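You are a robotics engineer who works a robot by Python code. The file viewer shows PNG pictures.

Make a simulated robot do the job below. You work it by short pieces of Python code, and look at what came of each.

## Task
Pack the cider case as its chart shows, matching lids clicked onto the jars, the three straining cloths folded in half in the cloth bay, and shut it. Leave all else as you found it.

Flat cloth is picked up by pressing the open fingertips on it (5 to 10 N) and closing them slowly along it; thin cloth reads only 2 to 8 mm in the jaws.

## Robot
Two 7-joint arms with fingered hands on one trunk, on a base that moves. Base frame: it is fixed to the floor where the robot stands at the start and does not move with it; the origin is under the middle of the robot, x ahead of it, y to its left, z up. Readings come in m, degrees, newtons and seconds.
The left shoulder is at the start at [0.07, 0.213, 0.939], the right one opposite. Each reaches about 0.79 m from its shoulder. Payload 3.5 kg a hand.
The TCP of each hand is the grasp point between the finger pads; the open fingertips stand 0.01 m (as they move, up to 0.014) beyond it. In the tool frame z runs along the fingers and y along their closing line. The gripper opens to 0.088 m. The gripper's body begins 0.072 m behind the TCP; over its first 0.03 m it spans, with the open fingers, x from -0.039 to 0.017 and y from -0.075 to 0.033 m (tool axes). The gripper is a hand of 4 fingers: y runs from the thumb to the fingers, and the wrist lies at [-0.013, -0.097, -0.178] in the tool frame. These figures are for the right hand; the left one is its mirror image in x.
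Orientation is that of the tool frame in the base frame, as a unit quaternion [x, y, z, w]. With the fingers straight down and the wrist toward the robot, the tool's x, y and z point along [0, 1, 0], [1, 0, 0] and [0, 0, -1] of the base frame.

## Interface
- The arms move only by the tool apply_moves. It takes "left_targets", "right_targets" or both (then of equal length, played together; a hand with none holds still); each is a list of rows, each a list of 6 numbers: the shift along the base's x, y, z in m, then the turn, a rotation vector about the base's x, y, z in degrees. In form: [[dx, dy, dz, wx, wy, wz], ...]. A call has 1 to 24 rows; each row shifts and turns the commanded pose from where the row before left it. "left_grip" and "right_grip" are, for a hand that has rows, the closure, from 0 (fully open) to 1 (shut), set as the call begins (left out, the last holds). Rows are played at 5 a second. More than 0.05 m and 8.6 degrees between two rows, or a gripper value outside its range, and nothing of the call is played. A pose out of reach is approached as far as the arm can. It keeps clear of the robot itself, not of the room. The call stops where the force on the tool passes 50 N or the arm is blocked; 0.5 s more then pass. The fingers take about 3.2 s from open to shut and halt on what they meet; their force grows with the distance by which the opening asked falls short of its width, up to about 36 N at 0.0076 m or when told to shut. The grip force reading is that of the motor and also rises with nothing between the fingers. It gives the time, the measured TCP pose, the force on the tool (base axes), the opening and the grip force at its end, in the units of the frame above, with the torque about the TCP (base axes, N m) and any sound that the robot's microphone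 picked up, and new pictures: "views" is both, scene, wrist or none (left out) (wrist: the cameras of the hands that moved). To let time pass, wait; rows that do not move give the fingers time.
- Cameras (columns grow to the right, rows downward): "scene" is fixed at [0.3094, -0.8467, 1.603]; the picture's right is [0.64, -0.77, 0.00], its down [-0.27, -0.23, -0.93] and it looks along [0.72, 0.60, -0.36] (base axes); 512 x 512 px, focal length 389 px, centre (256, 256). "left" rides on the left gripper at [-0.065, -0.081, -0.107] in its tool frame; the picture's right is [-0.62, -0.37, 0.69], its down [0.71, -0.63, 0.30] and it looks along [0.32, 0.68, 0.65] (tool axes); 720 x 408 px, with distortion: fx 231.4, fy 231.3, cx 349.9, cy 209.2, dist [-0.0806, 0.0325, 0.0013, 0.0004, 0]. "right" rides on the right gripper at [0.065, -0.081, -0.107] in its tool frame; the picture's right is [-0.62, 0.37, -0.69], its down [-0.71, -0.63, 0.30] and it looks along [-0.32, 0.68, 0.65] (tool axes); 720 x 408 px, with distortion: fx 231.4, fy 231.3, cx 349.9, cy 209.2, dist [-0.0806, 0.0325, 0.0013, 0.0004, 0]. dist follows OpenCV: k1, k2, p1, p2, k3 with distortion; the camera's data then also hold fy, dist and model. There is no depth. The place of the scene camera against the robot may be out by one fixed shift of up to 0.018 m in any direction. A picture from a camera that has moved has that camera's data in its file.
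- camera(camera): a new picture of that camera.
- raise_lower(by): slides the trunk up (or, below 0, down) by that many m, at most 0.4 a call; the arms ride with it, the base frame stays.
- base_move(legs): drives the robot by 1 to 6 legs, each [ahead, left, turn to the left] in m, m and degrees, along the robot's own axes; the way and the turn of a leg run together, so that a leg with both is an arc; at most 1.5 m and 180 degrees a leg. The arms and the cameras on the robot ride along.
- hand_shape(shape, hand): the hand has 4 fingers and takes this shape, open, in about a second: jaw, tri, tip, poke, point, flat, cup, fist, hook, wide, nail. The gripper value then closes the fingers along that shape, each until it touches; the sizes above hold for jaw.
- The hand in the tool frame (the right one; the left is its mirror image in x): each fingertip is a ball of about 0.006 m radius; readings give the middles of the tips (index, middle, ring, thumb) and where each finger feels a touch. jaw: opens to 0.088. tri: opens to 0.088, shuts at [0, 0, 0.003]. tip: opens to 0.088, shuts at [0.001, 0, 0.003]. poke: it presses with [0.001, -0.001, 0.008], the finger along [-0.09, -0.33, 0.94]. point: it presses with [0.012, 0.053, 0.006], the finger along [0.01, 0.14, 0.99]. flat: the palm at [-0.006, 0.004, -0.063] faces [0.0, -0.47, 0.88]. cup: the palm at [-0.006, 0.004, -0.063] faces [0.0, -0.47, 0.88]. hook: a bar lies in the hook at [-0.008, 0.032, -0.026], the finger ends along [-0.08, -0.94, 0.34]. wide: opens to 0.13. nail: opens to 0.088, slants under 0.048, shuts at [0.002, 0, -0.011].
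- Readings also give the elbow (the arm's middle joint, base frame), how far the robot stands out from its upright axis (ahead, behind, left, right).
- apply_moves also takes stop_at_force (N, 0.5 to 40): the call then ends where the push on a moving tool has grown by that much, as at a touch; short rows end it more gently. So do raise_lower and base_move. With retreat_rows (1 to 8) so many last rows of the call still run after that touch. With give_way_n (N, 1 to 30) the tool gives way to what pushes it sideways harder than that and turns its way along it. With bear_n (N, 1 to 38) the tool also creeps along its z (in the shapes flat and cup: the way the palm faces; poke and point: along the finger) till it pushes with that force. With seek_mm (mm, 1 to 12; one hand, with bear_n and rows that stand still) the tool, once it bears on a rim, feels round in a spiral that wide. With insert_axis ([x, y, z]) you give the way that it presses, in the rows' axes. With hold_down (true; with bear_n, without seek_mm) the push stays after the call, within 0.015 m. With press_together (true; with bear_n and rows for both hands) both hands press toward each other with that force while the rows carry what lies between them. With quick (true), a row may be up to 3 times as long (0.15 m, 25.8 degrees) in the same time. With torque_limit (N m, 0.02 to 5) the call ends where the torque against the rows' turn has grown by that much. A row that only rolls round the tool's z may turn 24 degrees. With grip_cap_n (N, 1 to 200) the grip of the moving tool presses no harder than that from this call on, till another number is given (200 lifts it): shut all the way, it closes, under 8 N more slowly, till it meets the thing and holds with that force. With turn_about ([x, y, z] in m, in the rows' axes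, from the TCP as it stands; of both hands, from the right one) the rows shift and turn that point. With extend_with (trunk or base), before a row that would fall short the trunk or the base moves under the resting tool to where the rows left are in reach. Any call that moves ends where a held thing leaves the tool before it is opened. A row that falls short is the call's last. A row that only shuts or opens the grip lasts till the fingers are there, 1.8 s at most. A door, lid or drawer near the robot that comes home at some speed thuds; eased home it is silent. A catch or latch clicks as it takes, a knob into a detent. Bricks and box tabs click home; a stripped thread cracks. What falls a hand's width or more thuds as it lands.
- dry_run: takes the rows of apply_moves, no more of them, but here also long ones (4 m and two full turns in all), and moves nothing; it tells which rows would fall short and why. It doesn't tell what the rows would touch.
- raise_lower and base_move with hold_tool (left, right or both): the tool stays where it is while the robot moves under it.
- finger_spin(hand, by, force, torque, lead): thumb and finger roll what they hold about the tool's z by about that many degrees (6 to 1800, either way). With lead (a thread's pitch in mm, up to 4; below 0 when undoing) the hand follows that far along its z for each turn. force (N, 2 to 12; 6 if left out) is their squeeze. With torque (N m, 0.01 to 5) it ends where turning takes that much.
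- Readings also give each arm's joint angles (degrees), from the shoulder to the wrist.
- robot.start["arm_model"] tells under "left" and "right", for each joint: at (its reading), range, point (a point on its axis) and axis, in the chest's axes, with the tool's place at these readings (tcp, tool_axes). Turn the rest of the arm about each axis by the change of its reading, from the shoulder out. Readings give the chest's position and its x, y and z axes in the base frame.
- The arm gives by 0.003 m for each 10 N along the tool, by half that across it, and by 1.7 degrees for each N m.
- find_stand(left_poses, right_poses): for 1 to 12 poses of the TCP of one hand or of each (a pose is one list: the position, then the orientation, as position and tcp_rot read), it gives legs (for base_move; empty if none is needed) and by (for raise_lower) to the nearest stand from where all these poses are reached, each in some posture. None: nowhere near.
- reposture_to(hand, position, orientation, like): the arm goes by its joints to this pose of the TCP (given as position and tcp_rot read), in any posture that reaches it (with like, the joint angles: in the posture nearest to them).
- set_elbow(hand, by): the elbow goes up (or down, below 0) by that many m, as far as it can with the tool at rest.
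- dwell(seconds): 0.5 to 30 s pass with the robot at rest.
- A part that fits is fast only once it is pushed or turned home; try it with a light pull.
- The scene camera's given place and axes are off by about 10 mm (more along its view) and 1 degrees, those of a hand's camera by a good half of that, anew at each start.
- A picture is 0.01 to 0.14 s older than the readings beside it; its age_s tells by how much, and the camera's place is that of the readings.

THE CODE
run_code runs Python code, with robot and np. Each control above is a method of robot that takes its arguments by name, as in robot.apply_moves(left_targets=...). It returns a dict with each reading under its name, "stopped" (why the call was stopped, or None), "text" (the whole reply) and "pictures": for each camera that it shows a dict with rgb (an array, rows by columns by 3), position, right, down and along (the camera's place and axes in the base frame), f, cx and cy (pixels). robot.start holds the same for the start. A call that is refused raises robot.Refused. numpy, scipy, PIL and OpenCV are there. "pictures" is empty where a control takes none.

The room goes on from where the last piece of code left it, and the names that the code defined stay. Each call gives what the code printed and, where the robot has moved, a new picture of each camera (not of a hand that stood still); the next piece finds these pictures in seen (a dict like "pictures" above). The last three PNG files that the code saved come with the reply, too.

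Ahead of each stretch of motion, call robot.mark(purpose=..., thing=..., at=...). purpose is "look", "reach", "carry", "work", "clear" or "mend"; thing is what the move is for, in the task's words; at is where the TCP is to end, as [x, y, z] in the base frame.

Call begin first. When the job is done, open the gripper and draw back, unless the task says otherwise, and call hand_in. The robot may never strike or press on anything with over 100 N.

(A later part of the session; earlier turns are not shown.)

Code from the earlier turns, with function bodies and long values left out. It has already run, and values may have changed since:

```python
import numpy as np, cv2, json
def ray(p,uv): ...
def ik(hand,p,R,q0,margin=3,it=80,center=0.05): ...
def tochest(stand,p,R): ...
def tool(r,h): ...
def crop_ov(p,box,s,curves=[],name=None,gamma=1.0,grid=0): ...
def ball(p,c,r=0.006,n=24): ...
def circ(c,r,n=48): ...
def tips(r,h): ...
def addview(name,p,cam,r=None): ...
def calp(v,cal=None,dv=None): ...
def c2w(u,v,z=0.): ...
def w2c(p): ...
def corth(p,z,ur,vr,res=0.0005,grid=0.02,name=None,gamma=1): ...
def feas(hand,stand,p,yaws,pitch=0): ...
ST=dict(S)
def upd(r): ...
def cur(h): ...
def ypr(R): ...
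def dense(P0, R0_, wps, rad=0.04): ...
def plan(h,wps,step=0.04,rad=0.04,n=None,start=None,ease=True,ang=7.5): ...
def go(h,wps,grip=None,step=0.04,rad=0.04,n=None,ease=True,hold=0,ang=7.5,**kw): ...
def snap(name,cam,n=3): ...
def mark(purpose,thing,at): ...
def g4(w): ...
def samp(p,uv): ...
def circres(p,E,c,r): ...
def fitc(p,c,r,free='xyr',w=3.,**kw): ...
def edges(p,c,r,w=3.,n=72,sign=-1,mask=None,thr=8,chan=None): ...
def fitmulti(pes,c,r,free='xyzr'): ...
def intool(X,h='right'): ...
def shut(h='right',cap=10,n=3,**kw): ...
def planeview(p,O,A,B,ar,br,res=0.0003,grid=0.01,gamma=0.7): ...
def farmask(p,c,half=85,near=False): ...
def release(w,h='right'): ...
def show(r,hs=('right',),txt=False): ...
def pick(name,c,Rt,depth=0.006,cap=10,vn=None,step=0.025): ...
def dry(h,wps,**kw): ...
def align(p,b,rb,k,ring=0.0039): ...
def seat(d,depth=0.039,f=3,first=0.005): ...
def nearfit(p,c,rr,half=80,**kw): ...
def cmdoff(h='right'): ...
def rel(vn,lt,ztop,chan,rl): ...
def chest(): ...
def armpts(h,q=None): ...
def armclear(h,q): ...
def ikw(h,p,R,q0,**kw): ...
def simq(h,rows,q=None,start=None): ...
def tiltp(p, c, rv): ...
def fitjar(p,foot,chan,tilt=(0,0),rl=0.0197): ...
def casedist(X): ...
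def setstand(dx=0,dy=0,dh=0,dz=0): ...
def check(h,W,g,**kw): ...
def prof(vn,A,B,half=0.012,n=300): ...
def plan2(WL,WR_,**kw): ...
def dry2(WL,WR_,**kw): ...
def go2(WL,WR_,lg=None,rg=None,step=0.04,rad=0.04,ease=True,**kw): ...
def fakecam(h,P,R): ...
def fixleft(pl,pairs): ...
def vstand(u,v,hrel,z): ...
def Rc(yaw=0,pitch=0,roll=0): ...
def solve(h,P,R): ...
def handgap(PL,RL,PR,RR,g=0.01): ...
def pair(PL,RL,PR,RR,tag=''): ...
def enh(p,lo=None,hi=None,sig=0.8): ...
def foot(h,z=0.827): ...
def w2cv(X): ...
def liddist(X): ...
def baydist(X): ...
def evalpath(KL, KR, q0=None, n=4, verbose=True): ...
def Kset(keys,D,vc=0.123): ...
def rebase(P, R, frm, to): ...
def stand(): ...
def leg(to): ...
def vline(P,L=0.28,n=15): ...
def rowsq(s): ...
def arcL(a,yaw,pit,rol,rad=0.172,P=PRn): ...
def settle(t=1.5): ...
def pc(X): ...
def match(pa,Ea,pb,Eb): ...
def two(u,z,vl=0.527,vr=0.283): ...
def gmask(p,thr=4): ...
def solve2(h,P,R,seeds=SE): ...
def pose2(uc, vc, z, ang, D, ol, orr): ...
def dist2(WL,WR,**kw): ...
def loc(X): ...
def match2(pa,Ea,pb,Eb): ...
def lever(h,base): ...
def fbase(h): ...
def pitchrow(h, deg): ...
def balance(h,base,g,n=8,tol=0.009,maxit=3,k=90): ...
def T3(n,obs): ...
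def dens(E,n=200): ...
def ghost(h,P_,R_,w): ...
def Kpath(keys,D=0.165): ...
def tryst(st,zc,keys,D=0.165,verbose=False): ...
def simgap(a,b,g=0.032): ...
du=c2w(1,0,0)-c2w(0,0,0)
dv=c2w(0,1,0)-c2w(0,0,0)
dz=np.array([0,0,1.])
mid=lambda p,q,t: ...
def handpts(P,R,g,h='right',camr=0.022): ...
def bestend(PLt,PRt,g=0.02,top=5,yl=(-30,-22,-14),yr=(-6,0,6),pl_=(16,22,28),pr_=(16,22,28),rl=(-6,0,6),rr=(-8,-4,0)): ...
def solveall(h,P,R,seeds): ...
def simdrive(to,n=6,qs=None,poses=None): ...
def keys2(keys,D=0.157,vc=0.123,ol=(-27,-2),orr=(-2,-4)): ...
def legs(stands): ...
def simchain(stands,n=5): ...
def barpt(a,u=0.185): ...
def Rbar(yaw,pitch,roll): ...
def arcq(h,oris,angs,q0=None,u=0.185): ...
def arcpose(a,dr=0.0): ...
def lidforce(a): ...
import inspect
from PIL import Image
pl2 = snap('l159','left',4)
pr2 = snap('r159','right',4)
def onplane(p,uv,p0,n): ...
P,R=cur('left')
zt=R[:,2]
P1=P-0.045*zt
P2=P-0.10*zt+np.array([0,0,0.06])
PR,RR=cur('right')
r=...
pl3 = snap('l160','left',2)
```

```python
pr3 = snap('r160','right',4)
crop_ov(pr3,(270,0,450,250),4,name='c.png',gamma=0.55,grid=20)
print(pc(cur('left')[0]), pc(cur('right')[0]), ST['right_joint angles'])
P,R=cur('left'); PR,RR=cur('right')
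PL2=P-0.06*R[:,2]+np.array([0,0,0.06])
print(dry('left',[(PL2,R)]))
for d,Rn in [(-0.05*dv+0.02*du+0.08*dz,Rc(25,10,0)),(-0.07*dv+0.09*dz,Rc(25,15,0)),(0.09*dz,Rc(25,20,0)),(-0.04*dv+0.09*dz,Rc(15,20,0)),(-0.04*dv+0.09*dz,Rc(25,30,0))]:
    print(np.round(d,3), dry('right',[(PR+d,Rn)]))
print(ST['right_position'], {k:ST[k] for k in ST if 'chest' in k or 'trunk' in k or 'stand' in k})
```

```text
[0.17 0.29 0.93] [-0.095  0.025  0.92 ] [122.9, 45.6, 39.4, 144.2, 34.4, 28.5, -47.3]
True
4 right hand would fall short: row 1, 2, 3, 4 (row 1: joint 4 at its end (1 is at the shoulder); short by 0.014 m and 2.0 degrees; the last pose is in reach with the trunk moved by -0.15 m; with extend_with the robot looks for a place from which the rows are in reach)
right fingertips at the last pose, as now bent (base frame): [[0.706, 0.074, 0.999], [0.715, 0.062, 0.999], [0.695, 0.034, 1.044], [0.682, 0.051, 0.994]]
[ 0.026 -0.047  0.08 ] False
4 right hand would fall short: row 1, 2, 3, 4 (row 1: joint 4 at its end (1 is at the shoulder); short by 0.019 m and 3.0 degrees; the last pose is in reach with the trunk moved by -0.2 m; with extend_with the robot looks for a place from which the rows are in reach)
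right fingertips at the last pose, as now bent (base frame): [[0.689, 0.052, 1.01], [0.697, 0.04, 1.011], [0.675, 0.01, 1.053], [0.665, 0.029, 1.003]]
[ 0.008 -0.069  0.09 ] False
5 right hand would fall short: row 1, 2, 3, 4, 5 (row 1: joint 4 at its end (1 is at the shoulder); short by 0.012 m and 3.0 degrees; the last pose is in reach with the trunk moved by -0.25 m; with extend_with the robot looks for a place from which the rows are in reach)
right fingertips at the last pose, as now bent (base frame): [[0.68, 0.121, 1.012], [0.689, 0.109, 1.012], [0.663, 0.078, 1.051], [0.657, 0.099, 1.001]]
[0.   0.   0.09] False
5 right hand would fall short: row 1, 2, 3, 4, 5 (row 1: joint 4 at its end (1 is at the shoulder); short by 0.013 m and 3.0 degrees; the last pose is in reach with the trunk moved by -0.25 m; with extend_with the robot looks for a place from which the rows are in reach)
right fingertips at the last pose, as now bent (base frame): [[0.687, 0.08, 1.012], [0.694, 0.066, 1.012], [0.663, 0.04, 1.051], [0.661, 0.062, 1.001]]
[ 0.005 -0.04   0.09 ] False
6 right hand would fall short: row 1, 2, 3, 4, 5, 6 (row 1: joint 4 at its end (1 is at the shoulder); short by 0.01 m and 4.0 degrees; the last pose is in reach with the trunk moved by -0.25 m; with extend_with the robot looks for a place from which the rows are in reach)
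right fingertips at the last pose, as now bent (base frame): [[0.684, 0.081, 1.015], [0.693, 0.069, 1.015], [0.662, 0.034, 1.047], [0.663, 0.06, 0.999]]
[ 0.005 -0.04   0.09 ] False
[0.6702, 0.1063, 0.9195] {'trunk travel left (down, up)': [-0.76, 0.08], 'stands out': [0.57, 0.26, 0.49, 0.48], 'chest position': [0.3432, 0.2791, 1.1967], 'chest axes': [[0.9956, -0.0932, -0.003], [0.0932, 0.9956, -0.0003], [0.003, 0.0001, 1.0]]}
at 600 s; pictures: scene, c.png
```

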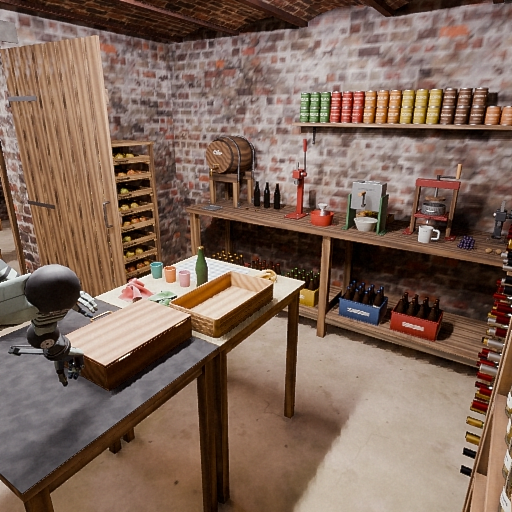

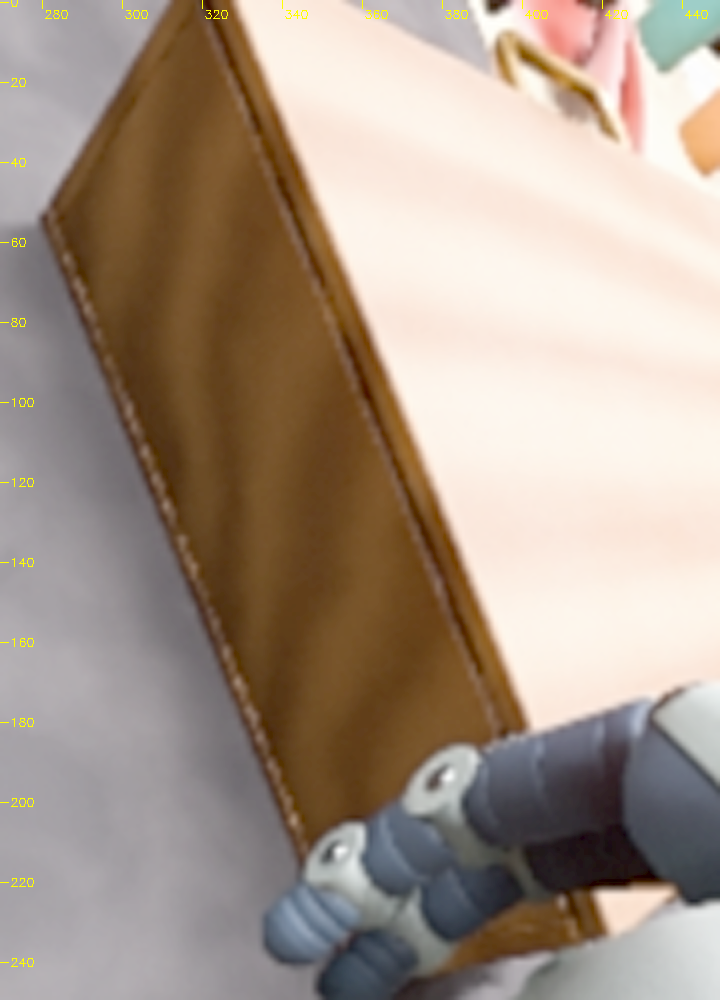

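```python
P,R=cur('left'); PR,RR=cur('right')
PL2=P-0.08*R[:,2]+np.array([0,0,0.05])
cands=[[(PR-0.08*dv+0.008*du+0.0*dz,RR),(PR-0.15*dv+0.06*dz,RR)],
       [(PR-0.09*dv+0.012*du+0.0*dz,RR),(PR-0.17*dv+0.005*du+0.06*dz,RR)],
       [(PR-0.07*dv+0.01*du+0.01*dz,Rc(25,-12,0)),(PR-0.14*dv+0.07*dz,Rc(25,-14,0))]]
ok=None
for W in cands:
    if dry2([(PL2,R)],W): ok=W; break
print('chosen',None if ok is None else [pc(w[0]) for w in ok])
if ok is not None:
    mark('clear','cider case',PL2)
    r=go2([(PL2,R)],ok,lg=0,rg=0,step=0.025); show(r,('left','right'))
```

```text
chosen [array([-0.087, -0.055,  0.92 ]), array([-0.095, -0.125,  0.98 ])]
t 603.2 stopped: None | {}
  left [0.87  0.456 1.028] ypr [-83.2  50.1  17.5] F [1.2, 0.6, 0.2] M [0.04, 0.04, -0.16] gap 0.082 gf 0.1 q [113.2, 60.7, 17.9, 93.9, -55.7, -34.1, -92.5] {}
  right [ 0.688 -0.042  0.98 ] ypr [32.  -5.9  0.3] F [-0.3, 0.0, 0.0] M [0.0, -0.03, -0.01] gap 0.0878 gf 0.0 q [151.7, 84.1, 33.3, 132.5, 59.1, -2.1, -79.2] {}
at 603 s; pictures: scene, right, left
```

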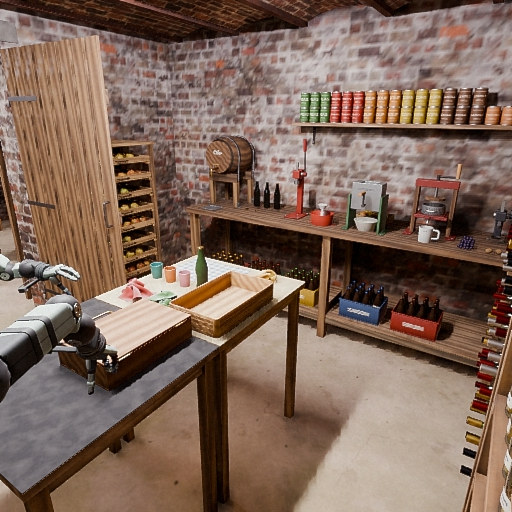

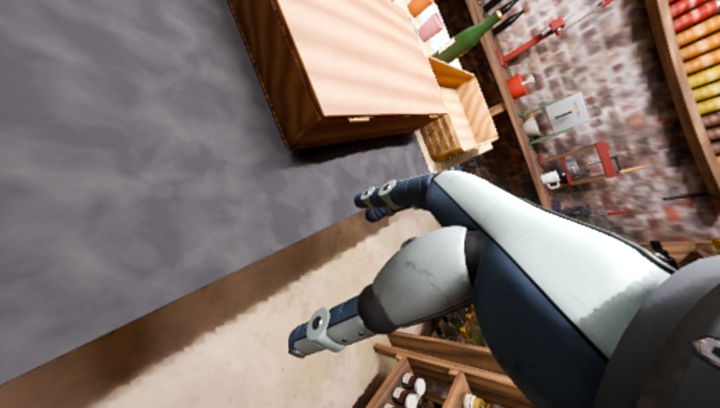

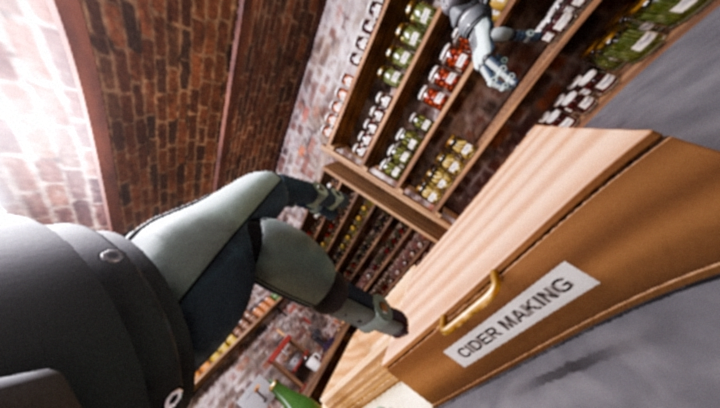

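```python
s0=robot.start['pictures']['scene']['rgb']
s1=robot.camera(camera='scene')['pictures']['scene']['rgb']
box=(0,200,320,460)
def cr(a): 
    x0,y0,x1,y1=box
    return cv2.resize(a[y0:y1,x0:x1],None,fx=3,fy=3,interpolation=cv2.INTER_CUBIC)
Image.fromarray(cr(s0)).save('start.png'); Image.fromarray(cr(s1)).save('end.png')
pl4=snap('l161','left',4)
crop_ov(pl4,(360,100,720,408),3,name='a.png',gamma=0.7)
```

```text
at 603 s; pictures: start.png, end.png, a.png
```

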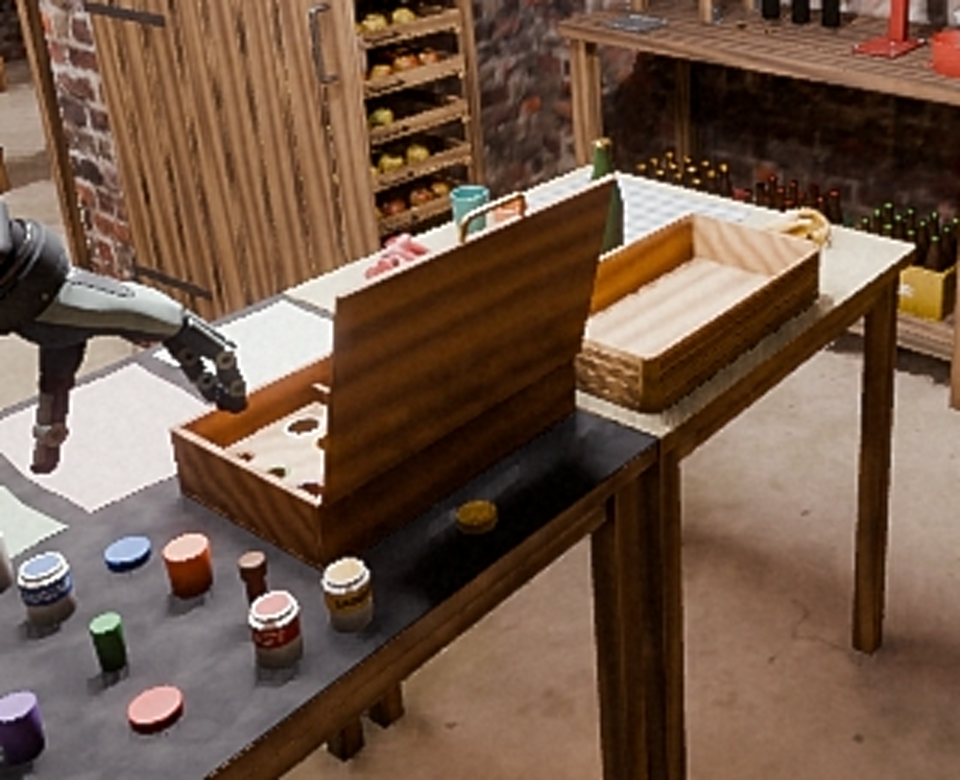

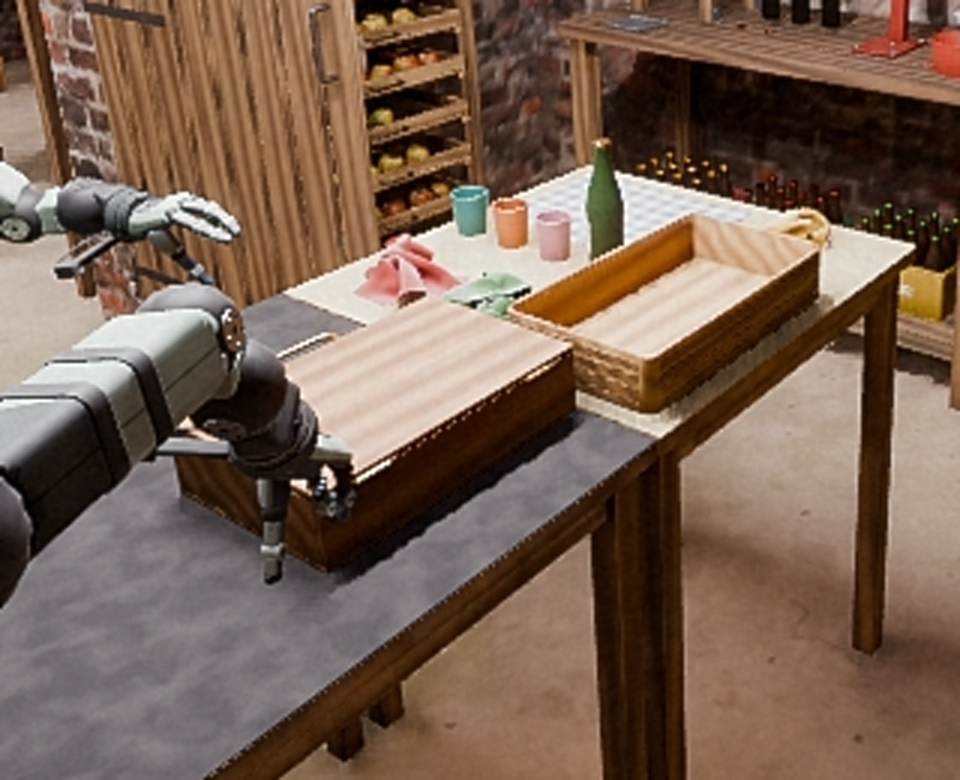

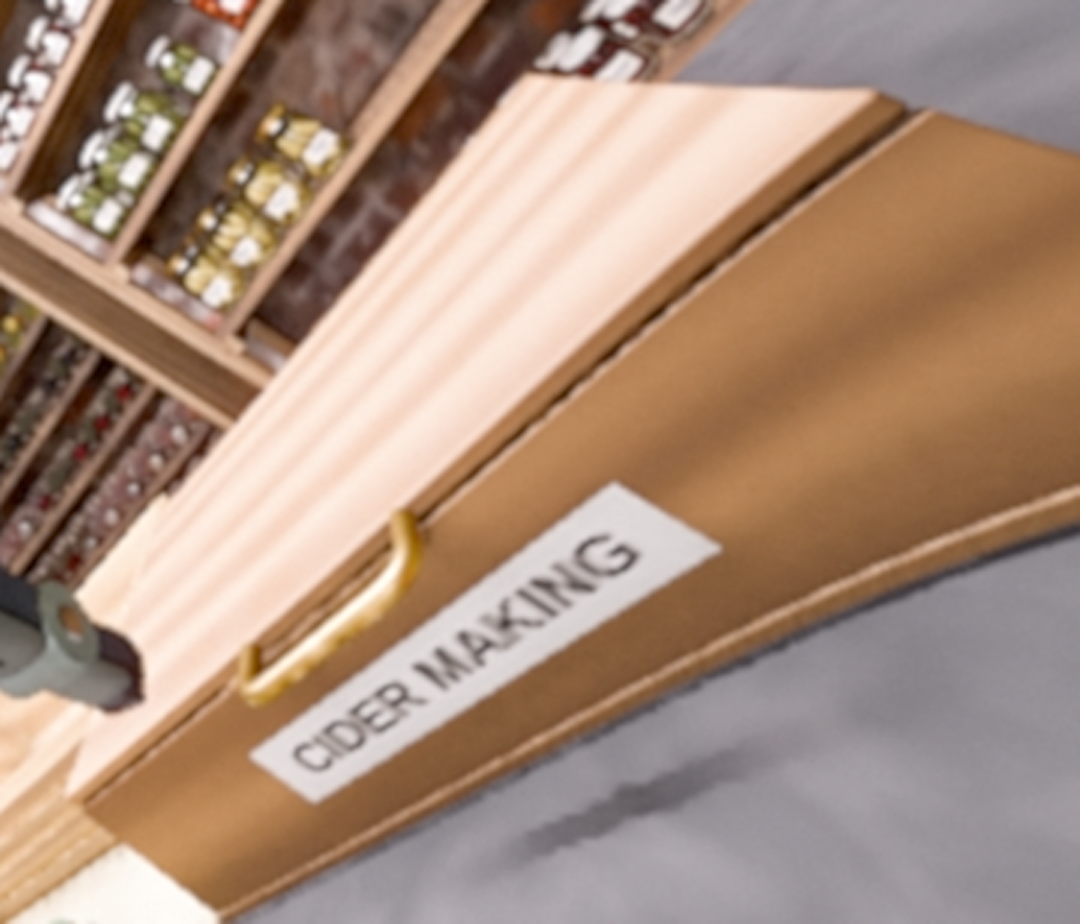

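Request:
hand_in()

```text
Handed in.
```

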